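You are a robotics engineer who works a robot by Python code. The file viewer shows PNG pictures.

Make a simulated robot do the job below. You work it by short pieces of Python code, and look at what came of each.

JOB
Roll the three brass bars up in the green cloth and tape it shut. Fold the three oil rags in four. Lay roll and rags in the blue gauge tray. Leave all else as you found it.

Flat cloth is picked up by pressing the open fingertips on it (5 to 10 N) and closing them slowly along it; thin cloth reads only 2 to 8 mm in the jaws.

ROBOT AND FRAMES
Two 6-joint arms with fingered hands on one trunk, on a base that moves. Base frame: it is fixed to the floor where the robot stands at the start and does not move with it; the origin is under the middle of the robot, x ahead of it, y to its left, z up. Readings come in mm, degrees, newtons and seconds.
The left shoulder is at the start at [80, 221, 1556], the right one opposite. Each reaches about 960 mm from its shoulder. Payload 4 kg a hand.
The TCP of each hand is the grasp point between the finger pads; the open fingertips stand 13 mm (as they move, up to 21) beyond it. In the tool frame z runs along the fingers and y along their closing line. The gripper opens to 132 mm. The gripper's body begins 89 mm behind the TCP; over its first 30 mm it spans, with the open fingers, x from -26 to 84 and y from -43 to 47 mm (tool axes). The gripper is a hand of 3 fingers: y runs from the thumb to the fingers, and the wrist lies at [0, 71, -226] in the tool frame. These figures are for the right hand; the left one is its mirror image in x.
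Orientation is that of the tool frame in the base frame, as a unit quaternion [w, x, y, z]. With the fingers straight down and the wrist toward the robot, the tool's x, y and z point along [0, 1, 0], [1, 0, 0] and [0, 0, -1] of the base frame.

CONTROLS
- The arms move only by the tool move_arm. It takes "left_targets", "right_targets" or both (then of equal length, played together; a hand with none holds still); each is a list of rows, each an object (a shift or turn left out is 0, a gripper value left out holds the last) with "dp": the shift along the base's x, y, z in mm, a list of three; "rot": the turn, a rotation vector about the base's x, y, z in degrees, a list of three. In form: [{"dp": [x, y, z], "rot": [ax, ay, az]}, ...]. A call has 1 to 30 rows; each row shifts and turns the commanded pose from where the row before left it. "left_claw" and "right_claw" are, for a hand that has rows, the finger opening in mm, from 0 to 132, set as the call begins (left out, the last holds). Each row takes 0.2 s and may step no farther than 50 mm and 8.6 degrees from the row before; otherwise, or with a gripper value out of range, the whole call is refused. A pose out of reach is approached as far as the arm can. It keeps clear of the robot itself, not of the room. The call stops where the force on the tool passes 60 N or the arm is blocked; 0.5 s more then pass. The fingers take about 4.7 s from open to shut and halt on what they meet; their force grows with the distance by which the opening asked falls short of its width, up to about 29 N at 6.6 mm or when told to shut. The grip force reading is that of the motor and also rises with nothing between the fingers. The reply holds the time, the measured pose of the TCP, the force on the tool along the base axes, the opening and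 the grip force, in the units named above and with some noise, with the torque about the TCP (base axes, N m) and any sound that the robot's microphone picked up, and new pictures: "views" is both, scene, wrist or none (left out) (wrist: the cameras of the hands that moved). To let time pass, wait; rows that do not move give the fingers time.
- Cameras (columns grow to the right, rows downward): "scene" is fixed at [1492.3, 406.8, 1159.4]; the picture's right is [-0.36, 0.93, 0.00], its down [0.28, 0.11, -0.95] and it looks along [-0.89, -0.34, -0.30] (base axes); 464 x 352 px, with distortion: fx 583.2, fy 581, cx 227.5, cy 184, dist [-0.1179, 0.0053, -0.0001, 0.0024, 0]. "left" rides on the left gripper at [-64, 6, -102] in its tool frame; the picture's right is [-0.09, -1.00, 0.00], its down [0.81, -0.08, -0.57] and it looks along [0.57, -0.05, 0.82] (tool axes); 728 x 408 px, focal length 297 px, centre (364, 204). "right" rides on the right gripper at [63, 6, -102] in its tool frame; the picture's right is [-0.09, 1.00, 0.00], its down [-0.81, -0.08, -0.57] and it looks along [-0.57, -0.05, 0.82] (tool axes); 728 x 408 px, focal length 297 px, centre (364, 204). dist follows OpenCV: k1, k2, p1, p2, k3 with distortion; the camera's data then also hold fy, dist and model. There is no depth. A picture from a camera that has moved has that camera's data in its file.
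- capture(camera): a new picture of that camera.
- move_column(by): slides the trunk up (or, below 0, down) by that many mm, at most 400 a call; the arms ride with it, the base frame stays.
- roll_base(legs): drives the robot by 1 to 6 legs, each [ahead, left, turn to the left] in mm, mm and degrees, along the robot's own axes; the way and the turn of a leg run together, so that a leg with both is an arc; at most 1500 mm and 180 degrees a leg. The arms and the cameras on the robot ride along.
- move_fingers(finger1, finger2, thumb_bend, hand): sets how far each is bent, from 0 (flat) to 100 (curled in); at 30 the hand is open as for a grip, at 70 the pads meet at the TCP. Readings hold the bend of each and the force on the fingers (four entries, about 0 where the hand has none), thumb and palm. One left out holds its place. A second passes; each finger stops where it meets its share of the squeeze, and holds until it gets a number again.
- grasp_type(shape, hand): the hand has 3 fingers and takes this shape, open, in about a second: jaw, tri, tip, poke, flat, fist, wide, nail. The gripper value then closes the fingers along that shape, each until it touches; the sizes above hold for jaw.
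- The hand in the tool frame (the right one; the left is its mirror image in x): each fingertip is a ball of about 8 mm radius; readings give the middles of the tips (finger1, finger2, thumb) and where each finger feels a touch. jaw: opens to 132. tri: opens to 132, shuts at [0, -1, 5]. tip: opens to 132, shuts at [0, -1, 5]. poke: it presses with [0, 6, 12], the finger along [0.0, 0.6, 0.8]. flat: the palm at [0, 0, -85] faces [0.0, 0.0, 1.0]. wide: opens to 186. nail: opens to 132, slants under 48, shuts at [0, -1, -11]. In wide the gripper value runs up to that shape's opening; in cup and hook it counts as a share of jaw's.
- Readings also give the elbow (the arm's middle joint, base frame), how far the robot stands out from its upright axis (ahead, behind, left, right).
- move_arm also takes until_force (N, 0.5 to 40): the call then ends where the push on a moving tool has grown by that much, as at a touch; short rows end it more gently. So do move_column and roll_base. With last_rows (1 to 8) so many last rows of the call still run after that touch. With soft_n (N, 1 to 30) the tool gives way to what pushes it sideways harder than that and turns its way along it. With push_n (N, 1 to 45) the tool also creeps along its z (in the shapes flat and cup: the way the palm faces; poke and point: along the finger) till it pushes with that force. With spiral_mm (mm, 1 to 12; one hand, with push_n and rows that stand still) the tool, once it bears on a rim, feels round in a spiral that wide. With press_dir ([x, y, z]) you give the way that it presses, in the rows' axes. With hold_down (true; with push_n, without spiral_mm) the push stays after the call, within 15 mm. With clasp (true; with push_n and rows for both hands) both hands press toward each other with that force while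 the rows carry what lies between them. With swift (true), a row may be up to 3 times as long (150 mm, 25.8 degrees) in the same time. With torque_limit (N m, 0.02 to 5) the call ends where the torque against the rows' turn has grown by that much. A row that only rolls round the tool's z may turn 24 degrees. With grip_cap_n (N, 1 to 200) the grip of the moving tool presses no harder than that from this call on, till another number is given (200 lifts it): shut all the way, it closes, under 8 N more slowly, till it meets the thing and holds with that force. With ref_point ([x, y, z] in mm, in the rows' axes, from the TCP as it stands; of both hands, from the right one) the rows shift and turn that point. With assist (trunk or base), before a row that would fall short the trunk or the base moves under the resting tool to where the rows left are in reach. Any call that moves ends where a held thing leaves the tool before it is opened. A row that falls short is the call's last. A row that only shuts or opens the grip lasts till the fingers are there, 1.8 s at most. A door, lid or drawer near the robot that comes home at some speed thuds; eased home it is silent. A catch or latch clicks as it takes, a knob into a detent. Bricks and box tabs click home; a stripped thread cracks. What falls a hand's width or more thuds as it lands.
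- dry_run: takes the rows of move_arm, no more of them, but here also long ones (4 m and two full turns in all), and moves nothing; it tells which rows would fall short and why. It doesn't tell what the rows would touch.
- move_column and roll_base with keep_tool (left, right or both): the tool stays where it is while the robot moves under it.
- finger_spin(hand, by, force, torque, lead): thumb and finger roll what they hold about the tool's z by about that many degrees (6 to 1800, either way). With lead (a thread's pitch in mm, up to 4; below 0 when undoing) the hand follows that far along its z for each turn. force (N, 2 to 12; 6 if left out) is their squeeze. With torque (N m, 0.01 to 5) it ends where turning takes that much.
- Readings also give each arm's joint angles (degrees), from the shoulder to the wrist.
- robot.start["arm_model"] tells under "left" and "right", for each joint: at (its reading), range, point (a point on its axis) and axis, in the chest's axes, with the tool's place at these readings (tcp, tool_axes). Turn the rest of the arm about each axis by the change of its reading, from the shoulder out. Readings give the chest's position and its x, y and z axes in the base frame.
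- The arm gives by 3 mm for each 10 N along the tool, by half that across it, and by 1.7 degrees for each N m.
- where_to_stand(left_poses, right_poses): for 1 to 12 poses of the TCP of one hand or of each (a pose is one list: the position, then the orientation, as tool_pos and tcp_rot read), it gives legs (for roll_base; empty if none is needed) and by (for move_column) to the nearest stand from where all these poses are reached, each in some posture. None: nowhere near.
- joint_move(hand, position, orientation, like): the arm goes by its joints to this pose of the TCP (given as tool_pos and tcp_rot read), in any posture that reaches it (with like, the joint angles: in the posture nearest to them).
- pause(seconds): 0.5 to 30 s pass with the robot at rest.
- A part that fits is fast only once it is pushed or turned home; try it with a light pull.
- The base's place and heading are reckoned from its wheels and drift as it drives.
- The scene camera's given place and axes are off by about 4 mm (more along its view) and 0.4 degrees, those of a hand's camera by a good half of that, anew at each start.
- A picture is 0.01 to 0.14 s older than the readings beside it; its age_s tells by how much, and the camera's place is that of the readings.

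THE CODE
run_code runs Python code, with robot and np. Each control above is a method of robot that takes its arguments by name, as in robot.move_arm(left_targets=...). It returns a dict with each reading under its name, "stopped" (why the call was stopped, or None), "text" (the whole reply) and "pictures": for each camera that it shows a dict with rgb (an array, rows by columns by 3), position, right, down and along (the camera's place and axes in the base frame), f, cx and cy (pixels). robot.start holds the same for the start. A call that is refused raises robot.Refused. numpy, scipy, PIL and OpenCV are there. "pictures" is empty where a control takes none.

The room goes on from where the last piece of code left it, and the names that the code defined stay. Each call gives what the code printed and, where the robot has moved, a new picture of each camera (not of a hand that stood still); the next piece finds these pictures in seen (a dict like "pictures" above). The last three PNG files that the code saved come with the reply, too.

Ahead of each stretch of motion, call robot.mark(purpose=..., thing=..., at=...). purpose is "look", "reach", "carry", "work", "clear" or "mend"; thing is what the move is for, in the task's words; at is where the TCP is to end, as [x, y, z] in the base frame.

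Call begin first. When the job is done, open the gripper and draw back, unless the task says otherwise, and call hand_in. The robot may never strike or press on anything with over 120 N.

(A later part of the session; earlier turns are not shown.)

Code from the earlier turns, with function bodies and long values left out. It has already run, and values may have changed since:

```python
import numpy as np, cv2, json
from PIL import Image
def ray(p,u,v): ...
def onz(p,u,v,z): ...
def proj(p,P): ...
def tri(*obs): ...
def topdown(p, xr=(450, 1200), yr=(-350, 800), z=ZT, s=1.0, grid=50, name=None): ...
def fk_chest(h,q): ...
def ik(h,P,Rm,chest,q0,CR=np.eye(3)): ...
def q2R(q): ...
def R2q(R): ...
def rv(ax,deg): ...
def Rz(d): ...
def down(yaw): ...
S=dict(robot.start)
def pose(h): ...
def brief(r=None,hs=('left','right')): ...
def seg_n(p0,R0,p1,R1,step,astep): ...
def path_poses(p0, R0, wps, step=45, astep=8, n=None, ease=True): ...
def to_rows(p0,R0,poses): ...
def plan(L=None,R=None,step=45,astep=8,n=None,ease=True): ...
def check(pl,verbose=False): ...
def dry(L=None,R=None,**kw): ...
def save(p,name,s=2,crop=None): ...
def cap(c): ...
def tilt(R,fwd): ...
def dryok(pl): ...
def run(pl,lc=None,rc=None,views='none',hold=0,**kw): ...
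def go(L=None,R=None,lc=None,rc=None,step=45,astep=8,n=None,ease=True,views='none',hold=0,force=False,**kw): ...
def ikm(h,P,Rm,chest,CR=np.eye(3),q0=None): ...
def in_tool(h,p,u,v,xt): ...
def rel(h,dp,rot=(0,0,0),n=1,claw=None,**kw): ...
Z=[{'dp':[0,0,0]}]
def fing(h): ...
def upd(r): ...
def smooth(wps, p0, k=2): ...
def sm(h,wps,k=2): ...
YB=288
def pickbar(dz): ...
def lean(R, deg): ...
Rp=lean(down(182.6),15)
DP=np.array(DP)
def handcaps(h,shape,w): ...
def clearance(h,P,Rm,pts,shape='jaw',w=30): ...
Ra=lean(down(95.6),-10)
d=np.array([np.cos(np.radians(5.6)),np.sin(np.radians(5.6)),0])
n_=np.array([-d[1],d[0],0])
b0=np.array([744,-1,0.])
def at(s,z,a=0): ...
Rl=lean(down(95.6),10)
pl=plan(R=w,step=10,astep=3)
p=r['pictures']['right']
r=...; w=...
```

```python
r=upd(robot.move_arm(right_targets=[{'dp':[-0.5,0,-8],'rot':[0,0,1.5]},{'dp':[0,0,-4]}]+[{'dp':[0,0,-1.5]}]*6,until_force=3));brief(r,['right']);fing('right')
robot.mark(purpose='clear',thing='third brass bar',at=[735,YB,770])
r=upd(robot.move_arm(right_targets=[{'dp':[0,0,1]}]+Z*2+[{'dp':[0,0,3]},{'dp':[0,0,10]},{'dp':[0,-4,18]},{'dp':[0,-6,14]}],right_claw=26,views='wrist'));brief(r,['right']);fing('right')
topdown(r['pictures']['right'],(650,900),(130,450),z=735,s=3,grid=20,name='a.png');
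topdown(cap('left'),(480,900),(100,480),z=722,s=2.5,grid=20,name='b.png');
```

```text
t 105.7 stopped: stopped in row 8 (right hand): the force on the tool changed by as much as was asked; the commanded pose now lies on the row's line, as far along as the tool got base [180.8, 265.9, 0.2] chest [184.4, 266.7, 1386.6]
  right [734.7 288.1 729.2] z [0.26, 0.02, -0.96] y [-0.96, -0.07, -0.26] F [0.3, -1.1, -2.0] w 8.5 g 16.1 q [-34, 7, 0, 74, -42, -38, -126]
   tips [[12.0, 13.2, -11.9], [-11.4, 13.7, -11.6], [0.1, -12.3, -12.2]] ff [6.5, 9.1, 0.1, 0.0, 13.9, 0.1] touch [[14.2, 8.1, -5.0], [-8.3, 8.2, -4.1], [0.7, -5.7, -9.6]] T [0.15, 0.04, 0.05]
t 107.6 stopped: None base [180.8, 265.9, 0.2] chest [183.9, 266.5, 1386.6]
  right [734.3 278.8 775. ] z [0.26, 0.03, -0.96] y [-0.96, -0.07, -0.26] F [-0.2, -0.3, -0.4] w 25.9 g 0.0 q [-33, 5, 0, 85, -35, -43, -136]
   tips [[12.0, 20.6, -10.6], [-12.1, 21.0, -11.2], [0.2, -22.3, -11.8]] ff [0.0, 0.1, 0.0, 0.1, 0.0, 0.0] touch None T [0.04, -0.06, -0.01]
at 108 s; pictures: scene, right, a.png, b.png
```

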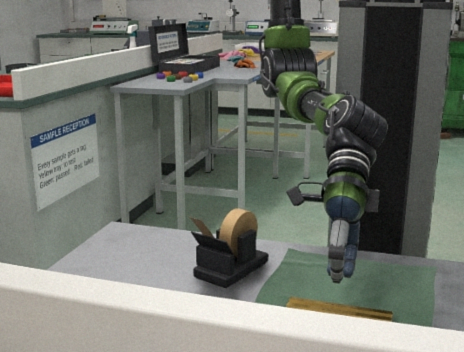

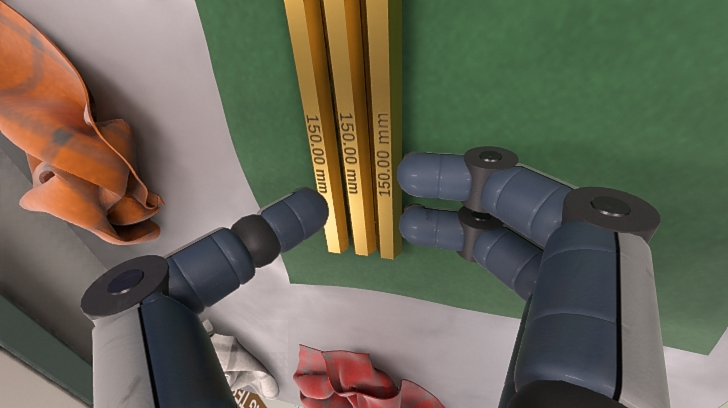

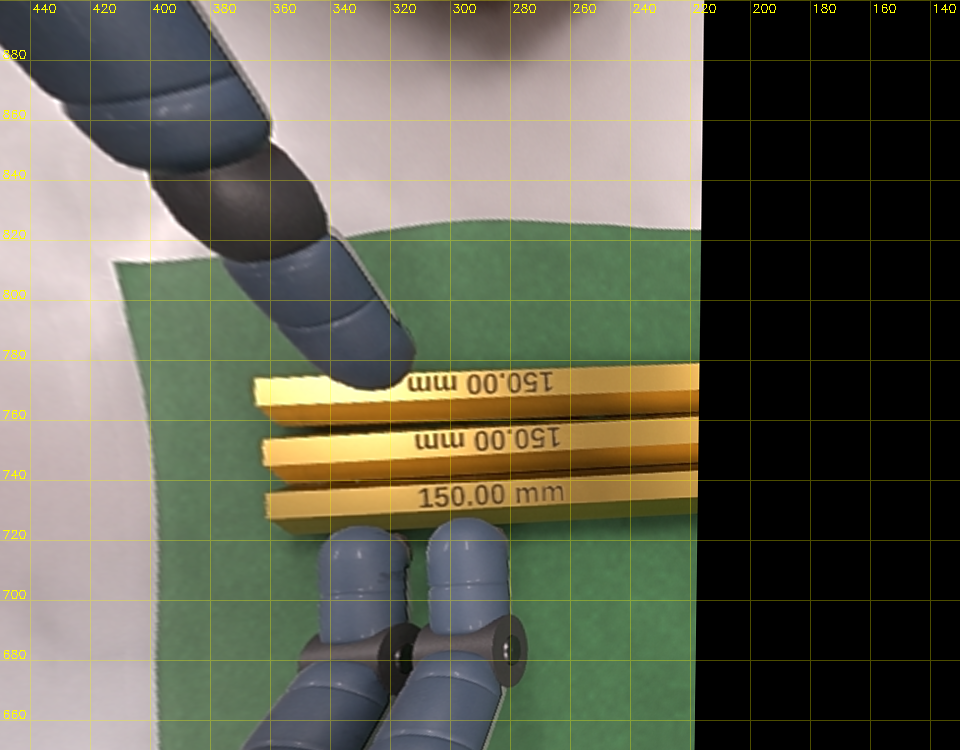

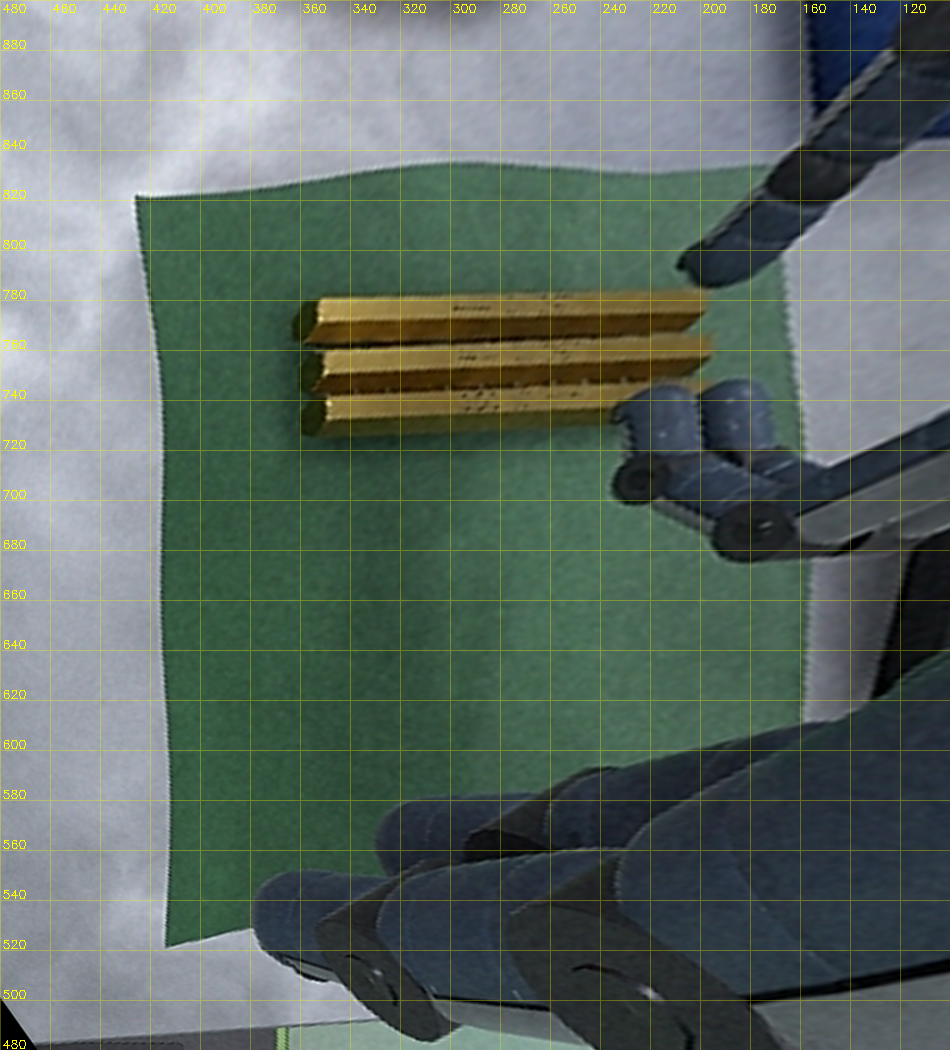

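```python
robot.mark(purpose='reach',thing='far edge of the green cloth',at=[817,198,738])
r=upd(robot.grasp_type(shape='jaw',hand='right'))
Rw=sm('right',[([760,250,800],down(182)),([817,198,790],down(181)),([817,198,758],down(181))])
Lw=sm('left',[([740,440,870],down(-165)),([808,385,800],down(-177)),([808,385,758],down(-177))])
r=go(L=Lw,R=Rw,lc=26,rc=26,n=18,views='wrist',grip_cap_n=200);brief(r)
Image.fromarray(np.hstack([topdown(r['pictures'][h],(700,900),(130,450),z=722,s=2.4,grid=20) for h in('left','right')])).save('a.png')
```

```text
t 113.5 stopped: None base [180.8, 265.9, 0.2] chest [185.3, 266.2, 1386.6]
  left [808.1 384.  759. ] z [0.0, 0.0, -1.0] y [-1.0, -0.05, -0.0] F [-0.2, 0.2, -0.2] w 25.9 g 0.1 q [-13, 17, 0, 71, -13, -49, -159]
  right [816.8 196.7 758.2] z [-0.0, -0.01, -1.0] y [-1.0, -0.02, 0.0] F [0.4, -0.1, 0.6] w 25.4 g 0.1 q [-18, 21, 0, 65, -14, -48, -158]
at 113 s; pictures: scene, right, left, a.png
```

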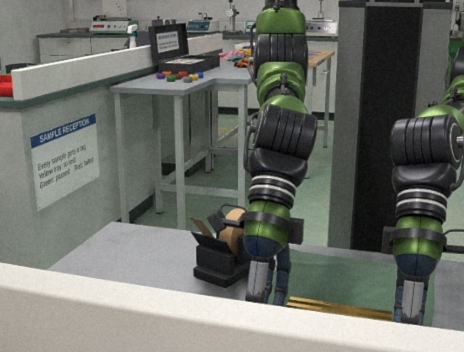

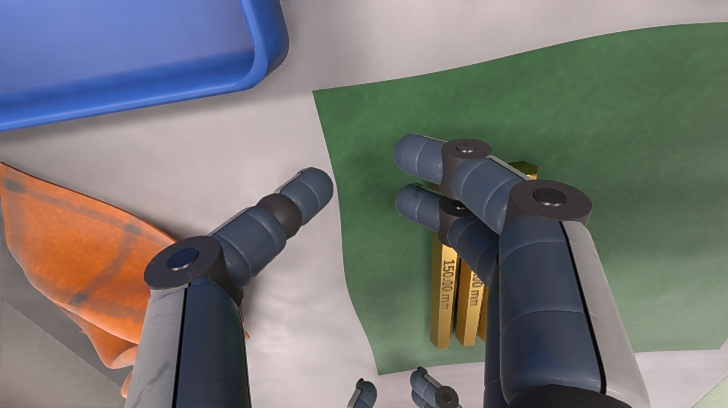

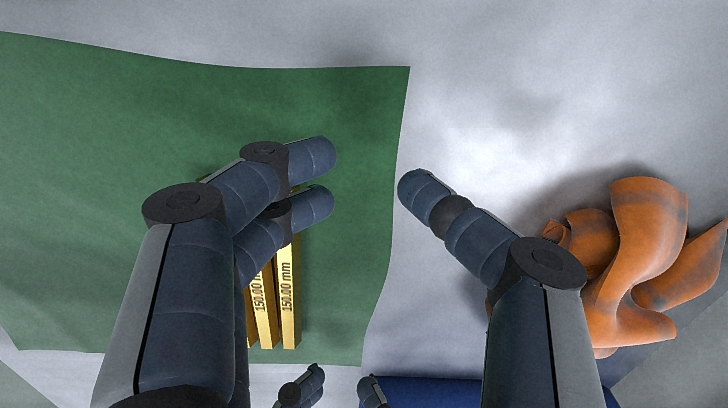

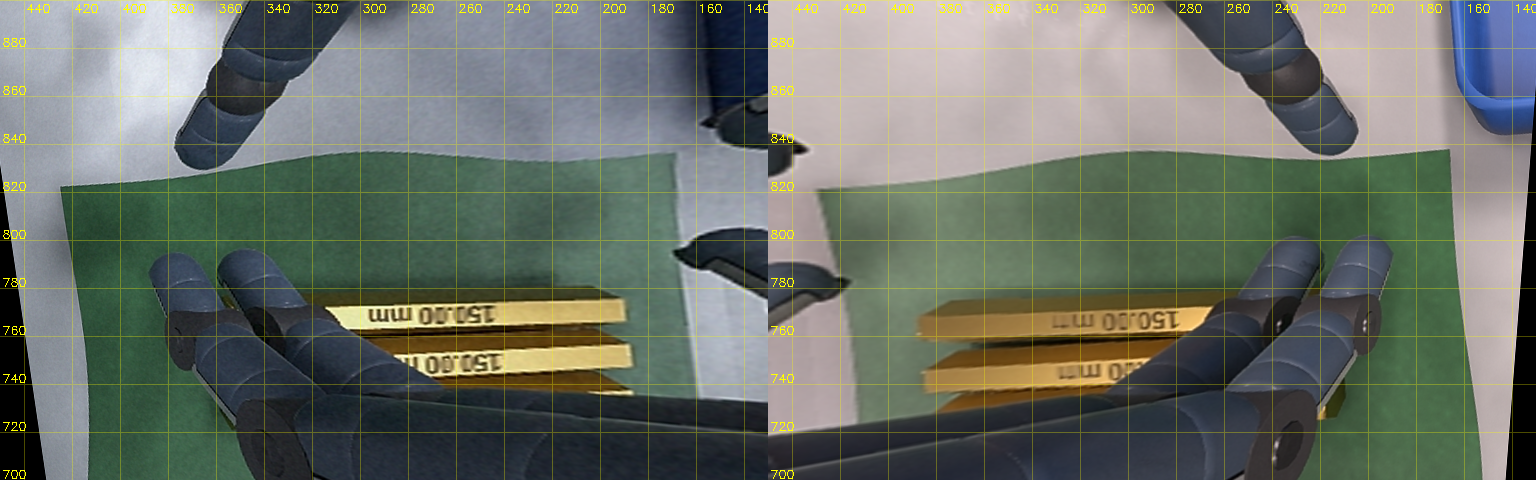

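```python
def both(rows_l,rows_r=None,**kw):
    rows_r=rows_l if rows_r is None else rows_r
    f=lambda rs:[x if isinstance(x,dict) else {'dp':[float(v) for v in x]} for x in rs]
    r=upd(robot.move_arm(left_targets=f(rows_l),right_targets=f(rows_r),**kw))
    extra=[l for l in r['text'].split('\n') if not any(l.startswith(k) for k in robot.start.keys()) and 'joints allow' not in l and '_touch' not in l]
    if extra: print('  >>',extra)
    return r
def zoom(pics,name='a.png',box=(200,60,530,300),s=2.3):
    Image.fromarray(np.hstack([cv2.resize(p['rgb'][box[1]:box[3],box[0]:box[2]],None,fx=s,fy=s,interpolation=cv2.INTER_CUBIC) for p in pics])).save(name)
r=both([[0,0,-12],[0,0,-8]])
r=both(Z*4,push_n=7);brief(r);fing('left');fing('right')
robot.mark(purpose='work',thing='green cloth',at=[807,198,736])
r=both([[-2.5,0,0]]*4+Z*4,left_claw=0,right_claw=0,push_n=7,views='wrist');brief(r);fing('left');fing('right')
zoom([r['pictures']['left'],r['pictures']['right']])
```

```text
>> ['left_mean force: [-0.65, 0.48, 3.35]', 'right_mean force: [-0.25, 0.08, 3.48]']
t 115.4 stopped: None base [180.8, 265.9, 0.2] chest [182.7, 266.1, 1386.9]
  left [808.7 384.1 734.3] z [0.0, 0.0, -1.0] y [-1.0, -0.05, -0.0] F [-1.7, 0.8, 7.8] w 26.5 g 0.1 q [-13, 18, 0, 64, -14, -44, -158]
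  right [816.7 197.1 734.9] z [-0.0, -0.0, -1.0] y [-1.0, -0.02, 0.0] F [-1.0, -0.3, 7.9] w 25.9 g 0.0 q [-18, 22, 0, 59, -16, -43, -156]
   tips [[-11.9, 21.2, 4.9], [12.4, 21.5, 5.1], [-0.1, -22.4, 3.8]] ff [0.0, 0.0, 0.0, 0.0, 1.0, 0.1] touch [None, None, [0.7, -24.4, 15.3]] T [-0.02, 0.12, 0.0]
   tips [[11.5, 20.8, 4.7], [-11.6, 21.4, 5.0], [0.0, -22.4, 3.7]] ff [0.0, 0.1, 0.1, 0.0, 2.3, 0.0] touch [None, None, [-2.3, -22.6, 14.0]] T [-0.02, 0.1, -0.01]
  >> ['left_mean force: [0.06, -0.46, 8.09]', 'right_mean force: [-0.14, 0.86, 7.61]']
t 117.7 stopped: None base [180.8, 265.9, 0.2] chest [182.9, 266.1, 1386.6]
  left [798.9 383.3 734.5] z [0.0, -0.0, -1.0] y [-1.0, -0.05, -0.0] F [-1.1, -0.5, 7.6] w 0.0 g 28.9 q [-13, 16, 0, 67, -14, -45, -158]
  right [806.7 197.  734.3] z [0.0, -0.0, -1.0] y [-1.0, -0.02, -0.0] F [-0.1, 0.7, 5.0] w 0.0 g 28.8 q [-18, 20, 0, 62, -16, -44, -156]
   tips [[-11.2, 2.7, 5.5], [12.3, 3.7, 5.2], [-0.5, -0.1, 2.8]] ff [0.0, 0.0, 0.0, 0.0, 0.0, 0.0] touch None T [-0.07, 0.03, -0.01]
   tips [[11.5, 0.2, 3.8], [-12.0, 0.7, 4.1], [0.0, 1.4, 1.2]] ff [0.0, 0.0, 0.0, 0.0, 0.1, 0.0] touch None T [-0.05, 0.03, -0.01]
at 118 s; pictures: scene, right, left, a.png
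```

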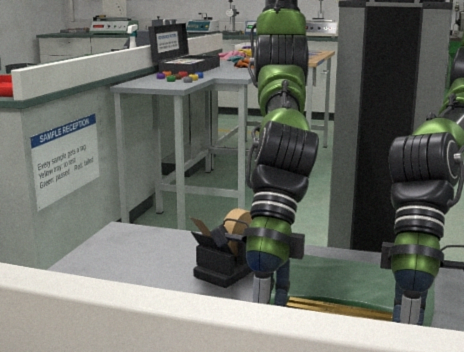

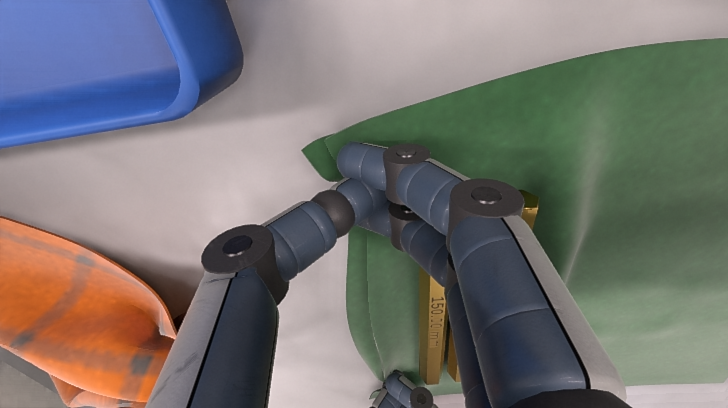

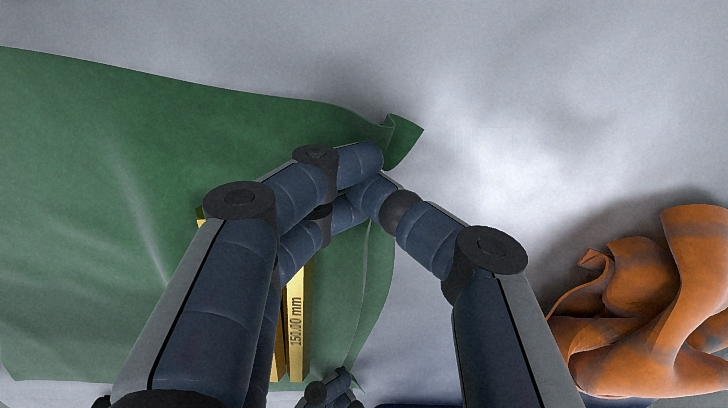

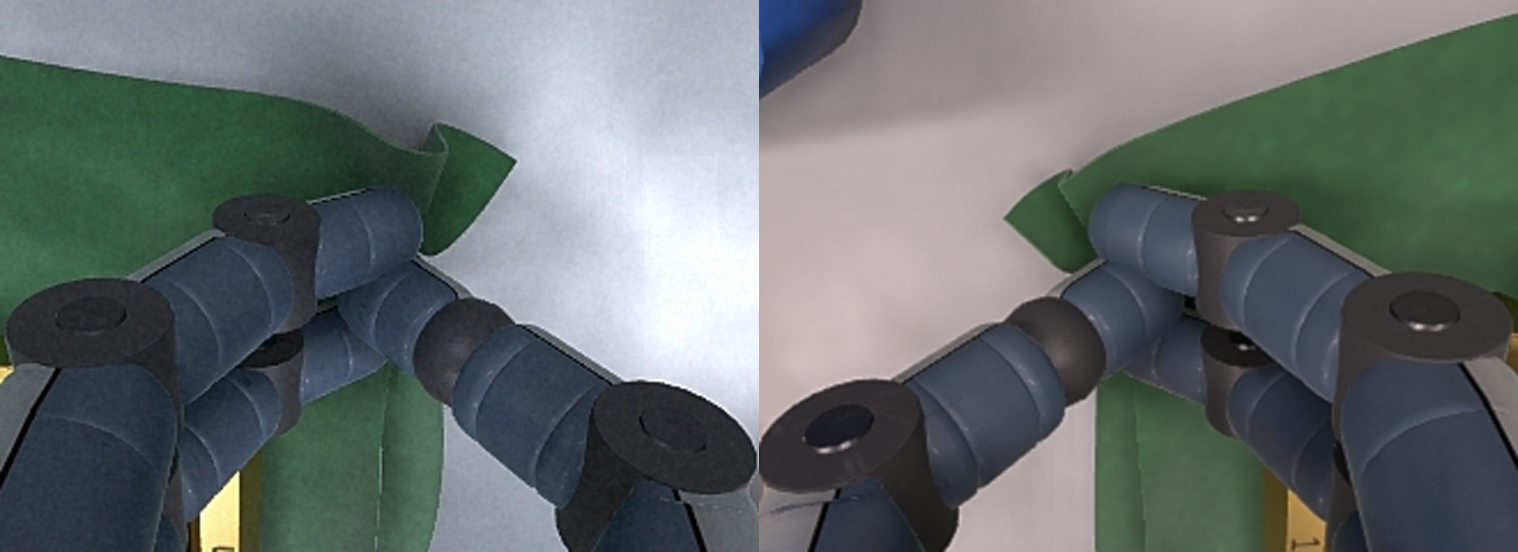

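```python
r=both([[-2,0,8],[-5,0,9],[-8,0,7],[-10,0,3]],views='wrist');brief(r)
zoom([r['pictures']['left'],r['pictures']['right']],box=(150,40,580,408),s=1.8)
```

```text
t 119.3 stopped: None base [180.9, 265.9, 0.2] chest [184.9, 266.1, 1386.6]
  left [772.9 384.1 757.6] z [0.0, 0.0, -1.0] y [-1.0, -0.05, -0.0] F [-0.2, -0.2, -0.2] w 0.0 g 29.0 q [-14, 11, 0, 78, -14, -51, -158]
  right [782.  197.  758.7] z [0.0, -0.0, -1.0] y [-1.0, -0.02, 0.0] F [0.4, -0.3, 0.2] w 0.0 g 2.5 q [-19, 15, 0, 74, -15, -51, -157]
at 120 s; pictures: scene, right, left, a.png
```

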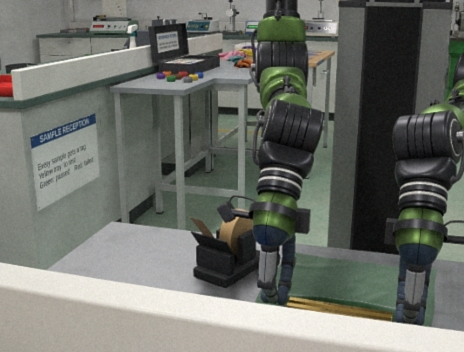

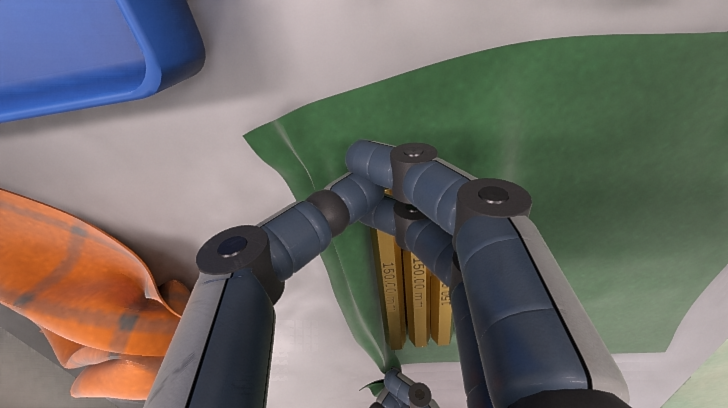

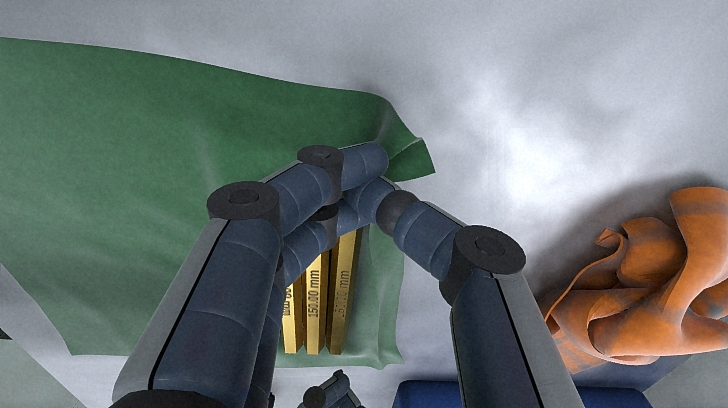

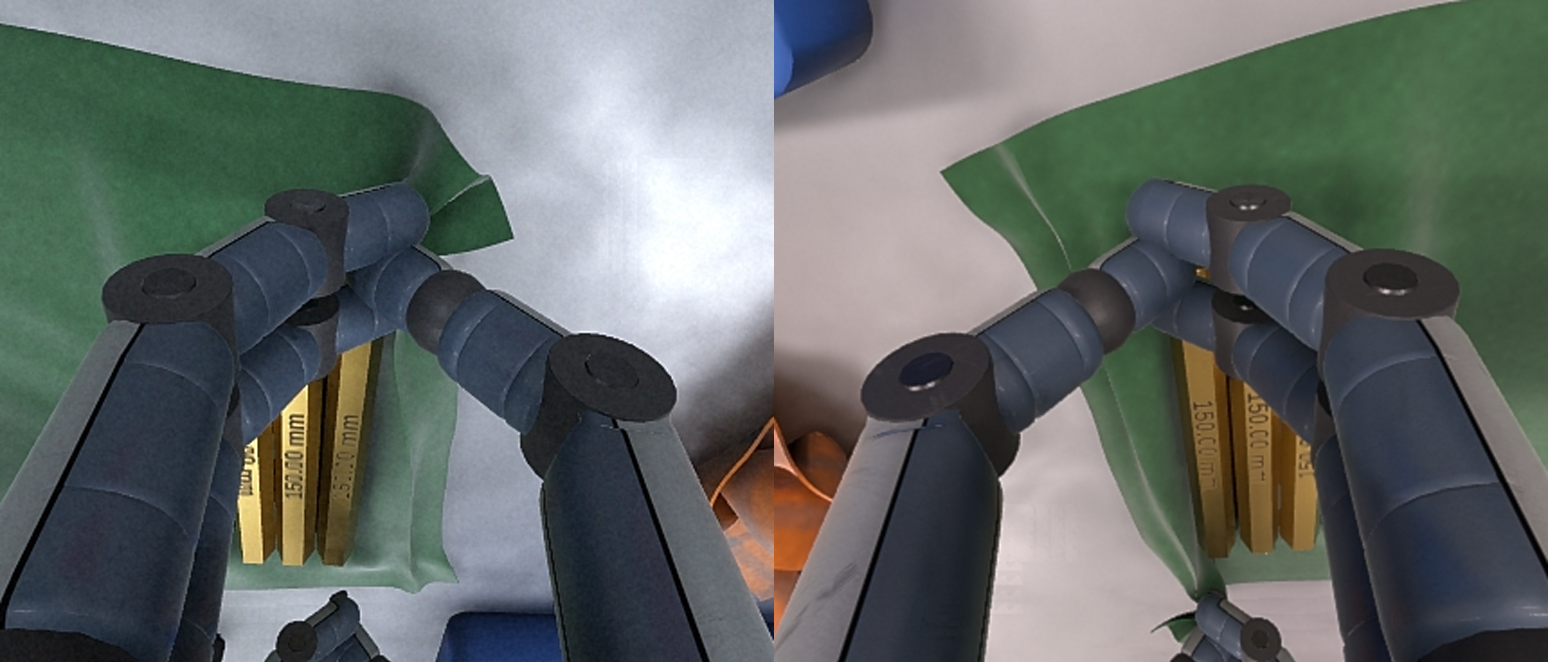

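```python
pr=r['pictures']
Image.fromarray(np.hstack([topdown(pr[h],(700,900),(130,450),z=723,s=2.4,grid=20) for h in('left','right')])).save('a.png')
save(pr['right'],'b.png',5,(280,240,500,408));save(pr['left'],'c.png',5,(250,240,470,408));fing('left');fing('right')
```

```text
tips [[-12.1, 0.3, 3.8], [11.7, 1.1, 3.5], [0.6, 1.0, 2.0]] ff [0.0, 0.0, 0.0, 0.0, 0.0, 0.0] touch None T [0.02, -0.04, 0.01]
   tips [[11.5, 1.7, 4.5], [-11.9, 2.2, 3.8], [-0.1, -0.1, 1.9]] ff [0.1, 0.1, 0.0, 0.0, 0.0, 0.0] touch None T [0.05, 0.07, -0.01]
at 120 s; pictures: a.png, b.png, c.png
```

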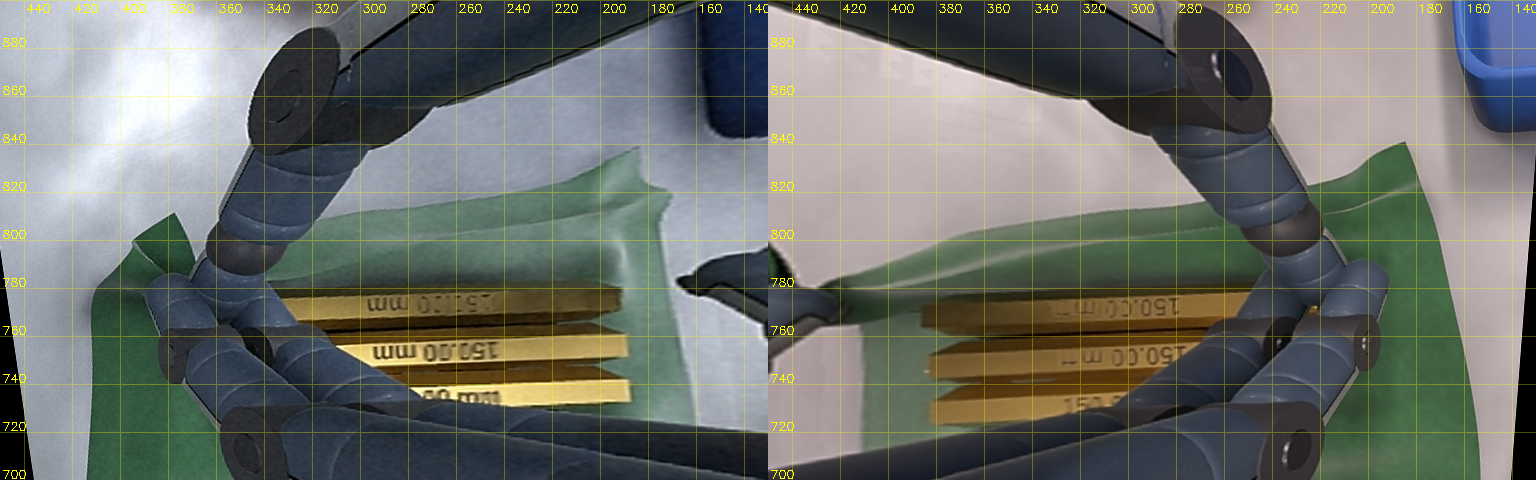

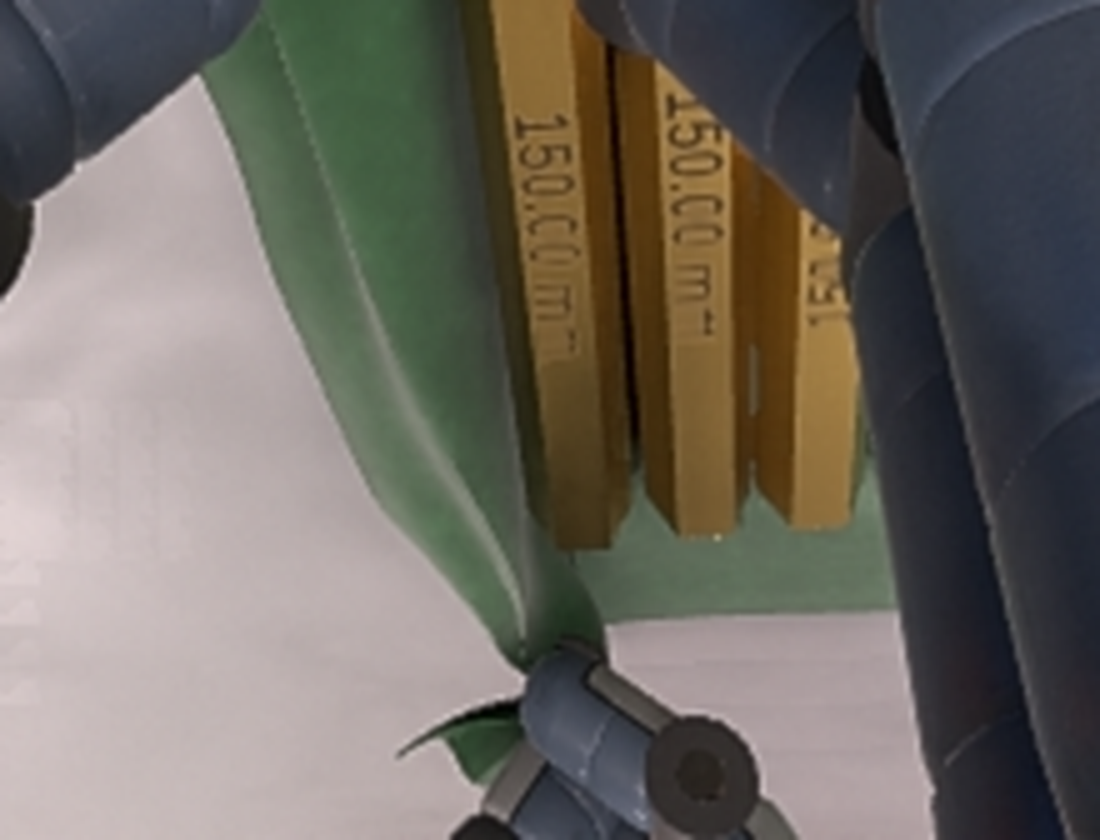

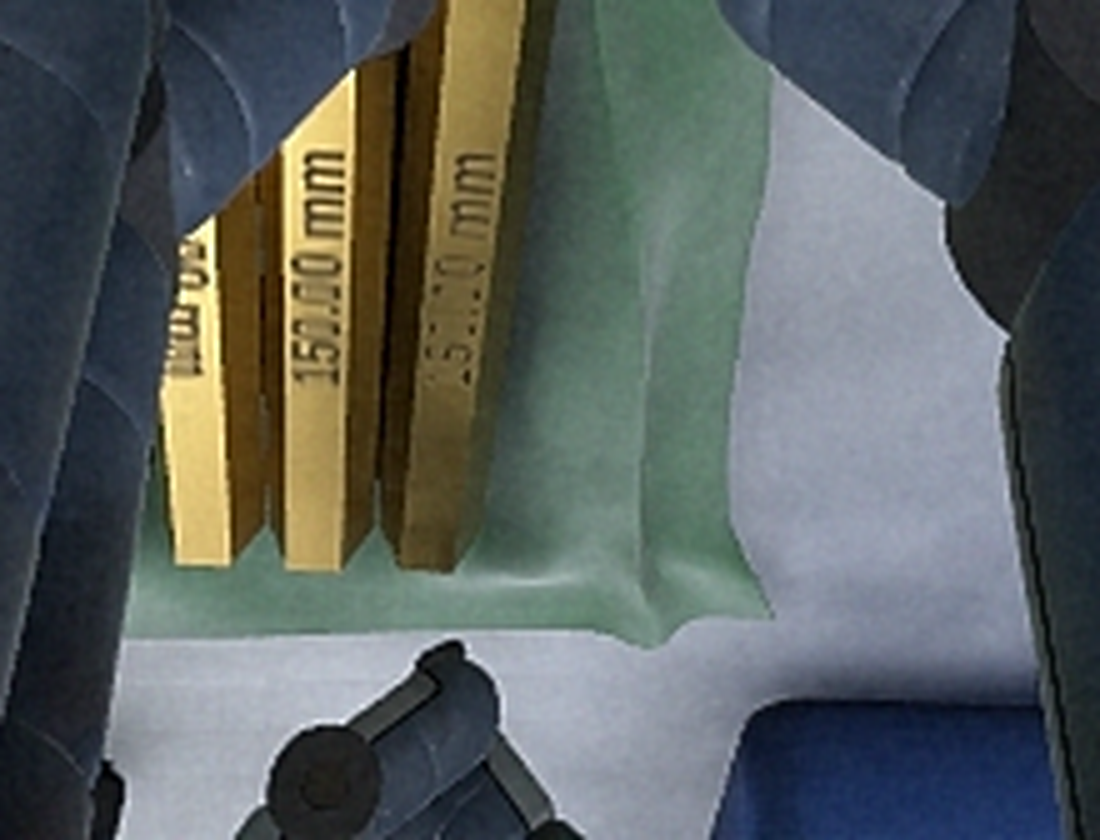

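```python
robot.mark(purpose='mend',thing='far edge of the green cloth',at=[811,196,736])
r=go(R=[([806,196,754],None),([811,196,746],None),([811,196,738],None)],rc=34,step=8,n=6)
r=upd(robot.move_arm(right_targets=Z*3,push_n=8));brief(r,['right'])
r=upd(robot.move_arm(right_targets=[{'dp':[-2.5,0,0]}]*5+Z*3,right_claw=0,push_n=8,views='wrist'));brief(r,['right'])
a=r['pictures']['right']
robot.mark(purpose='work',thing='green cloth',at=[785,196,752])
r=upd(robot.move_arm(right_targets=[{'dp':[-2,0,7]},{'dp':[-5,0,8]},{'dp':[-6,0,4]}],views='wrist'));brief(r)
zoom([a,r['pictures']['right']],box=(150,40,580,408),s=1.8)
save(cap('left'),'b.png',4,(220,100,500,408))
```

```text
t 122.8 stopped: None base [180.8, 265.9, 0.2] chest [184.0, 266.1, 1386.7]
  right [811.5 196.1 734.7] z [0.0, -0.0, -1.0] y [-1.0, -0.02, 0.0] F [-1.2, -0.7, 9.2] w 35.1 g 0.2 q [-18, 21, 0, 61, -16, -44, -156]
t 125.1 stopped: None base [180.8, 265.9, 0.2] chest [183.2, 266.4, 1386.8]
  right [799.3 196.6 736.2] z [0.01, -0.0, -1.0] y [-1.0, -0.02, -0.01] F [-2.7, 0.7, 12.2] w 0.0 g 15.3 q [-18, 18, 0, 64, -16, -45, -156]
t 126.5 stopped: None base [180.9, 265.9, 0.2] chest [185.1, 266.1, 1386.7]
  left [772.9 384.1 757.4] z [0.0, -0.0, -1.0] y [-1.0, -0.05, 0.0] F [0.0, -0.1, -0.3] w 0.0 g 29.0 q [-14, 11, 0, 78, -14, -51, -158]
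  right [784.7 195.5 749.8] z [-0.0, -0.0, -1.0] y [-1.0, -0.02, 0.0] F [0.1, 0.2, 0.2] w 0.0 g 28.8 q [-18, 15, 0, 71, -15, -49, -157]
at 127 s; pictures: scene, right, a.png, b.png
```

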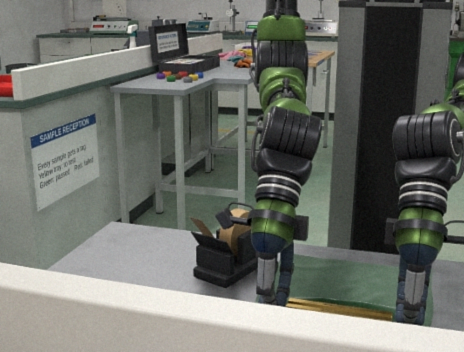

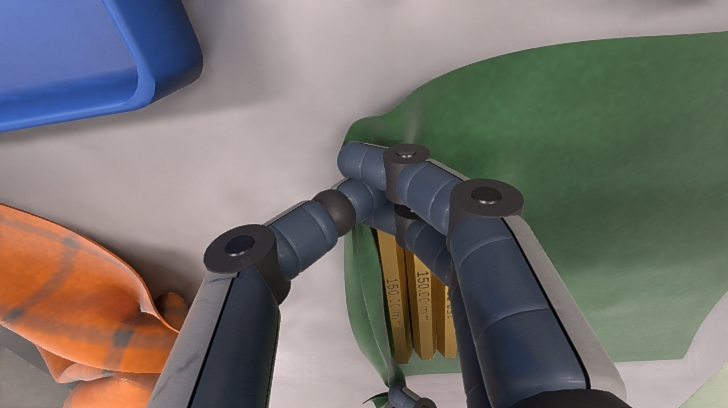

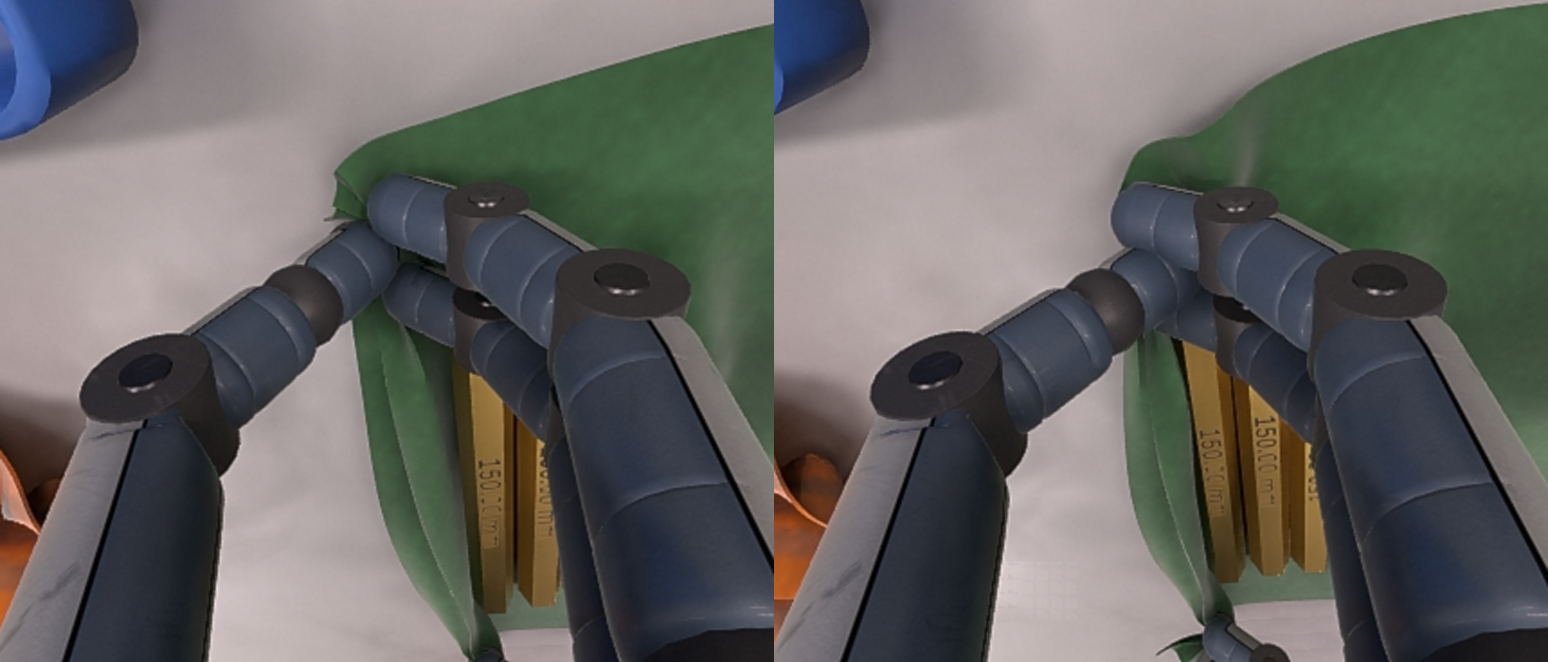

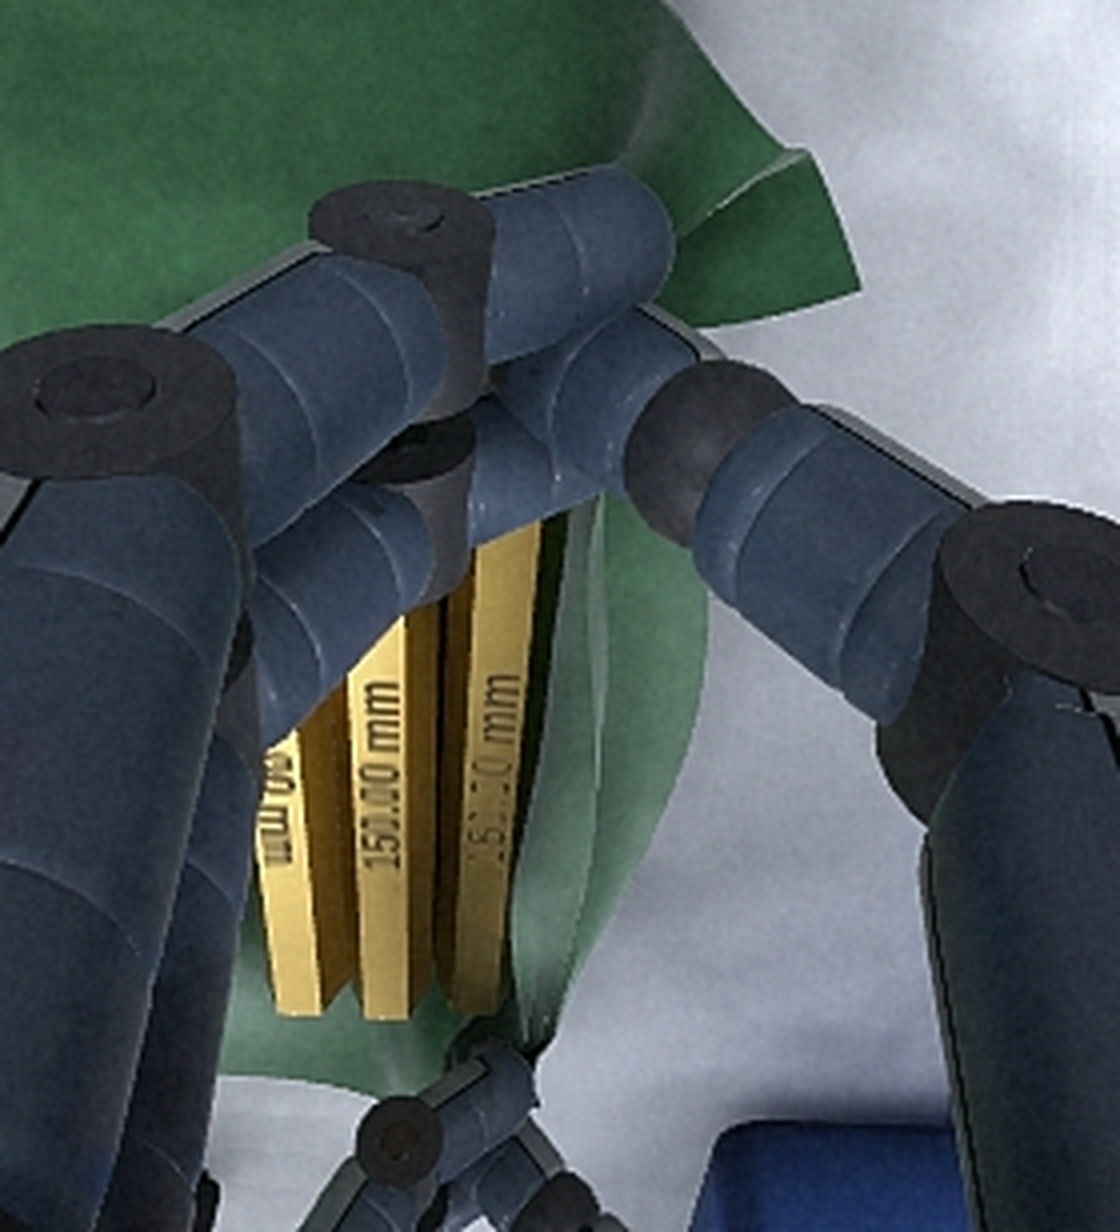

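```python
robot.mark(purpose='work',thing='green cloth',at=[757,194,756])
r=go(L=[([764,385,759],None),([752,386,756],None)],R=[([774,195,757],None),([758,194,756],None)],step=7,views='wrist');brief(r)
zoom([r['pictures']['left'],r['pictures']['right']],box=(150,40,580,408),s=1.8)
```

```text
t 128.3 stopped: None base [180.9, 265.9, 0.2] chest [184.8, 266.1, 1386.7]
  left [752.  386.  756.1] z [0.0, 0.0, -1.0] y [-1.0, -0.05, -0.0] F [0.4, -0.2, 0.0] w 0.0 g 29.3 q [-14, 8, 0, 82, -14, -52, -158]
  right [758.5 194.4 755.8] z [-0.0, -0.0, -1.0] y [-1.0, -0.02, 0.0] F [0.5, -0.5, 0.1] w 0.0 g 3.3 q [-19, 11, 0, 78, -15, -52, -156]
at 129 s; pictures: scene, right, left, a.png
```

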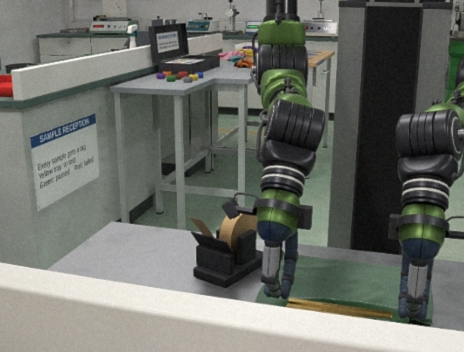

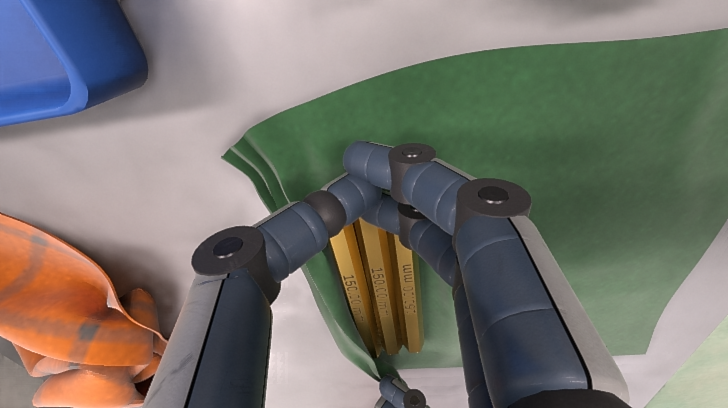

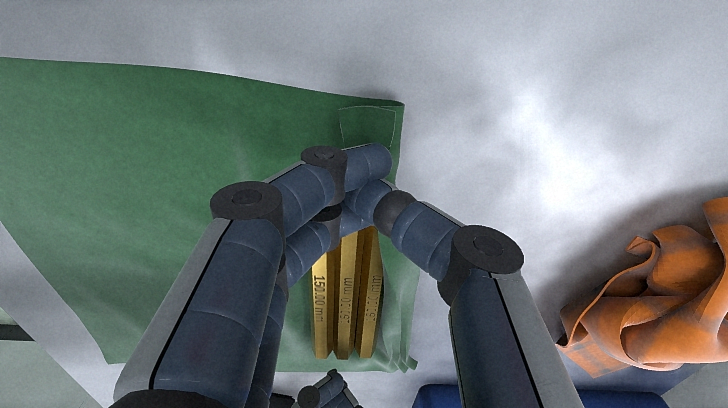

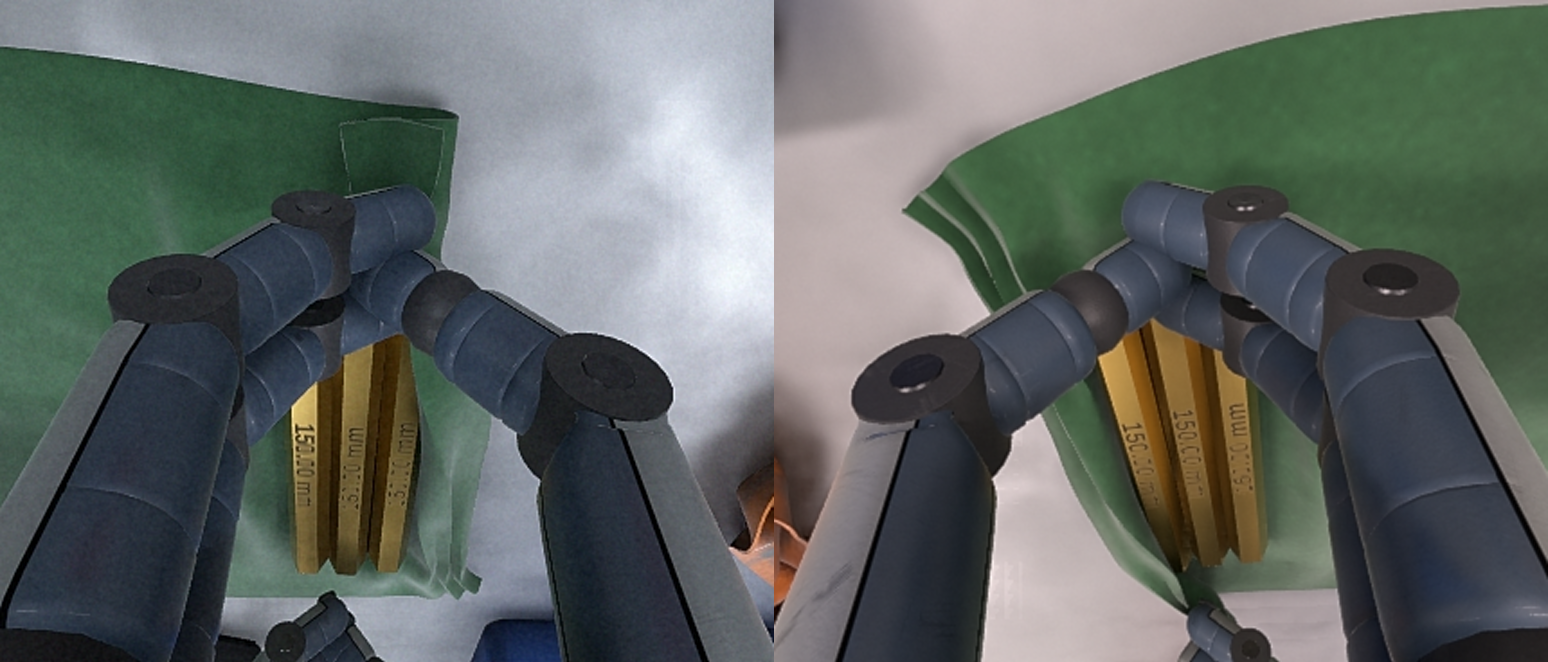

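```python
pr=r['pictures']
Image.fromarray(np.hstack([topdown(pr[h],(680,880),(130,450),z=728,s=2.4,grid=20) for h in('left','right')])).save('a.png')
save(pr['right'],'b.png',4,(200,110,460,408));save(pr['left'],'c.png',5,(250,200,470,408));fing('left');fing('right')
```

```text
tips [[-11.7, -1.6, 3.2], [12.6, 0.3, 3.9], [-0.2, 3.2, 1.5]] ff [0.1, 0.1, 0.0, 0.0, 0.1, 0.0] touch None T [0.01, 0.05, 0.0]
   tips [[11.5, 0.4, 3.4], [-12.2, 3.6, 4.9], [-0.2, -1.4, 1.3]] ff [0.0, 0.1, 0.1, 0.1, 0.0, 0.0] touch None T [0.09, 0.09, -0.01]
at 129 s; pictures: a.png, b.png, c.png
```

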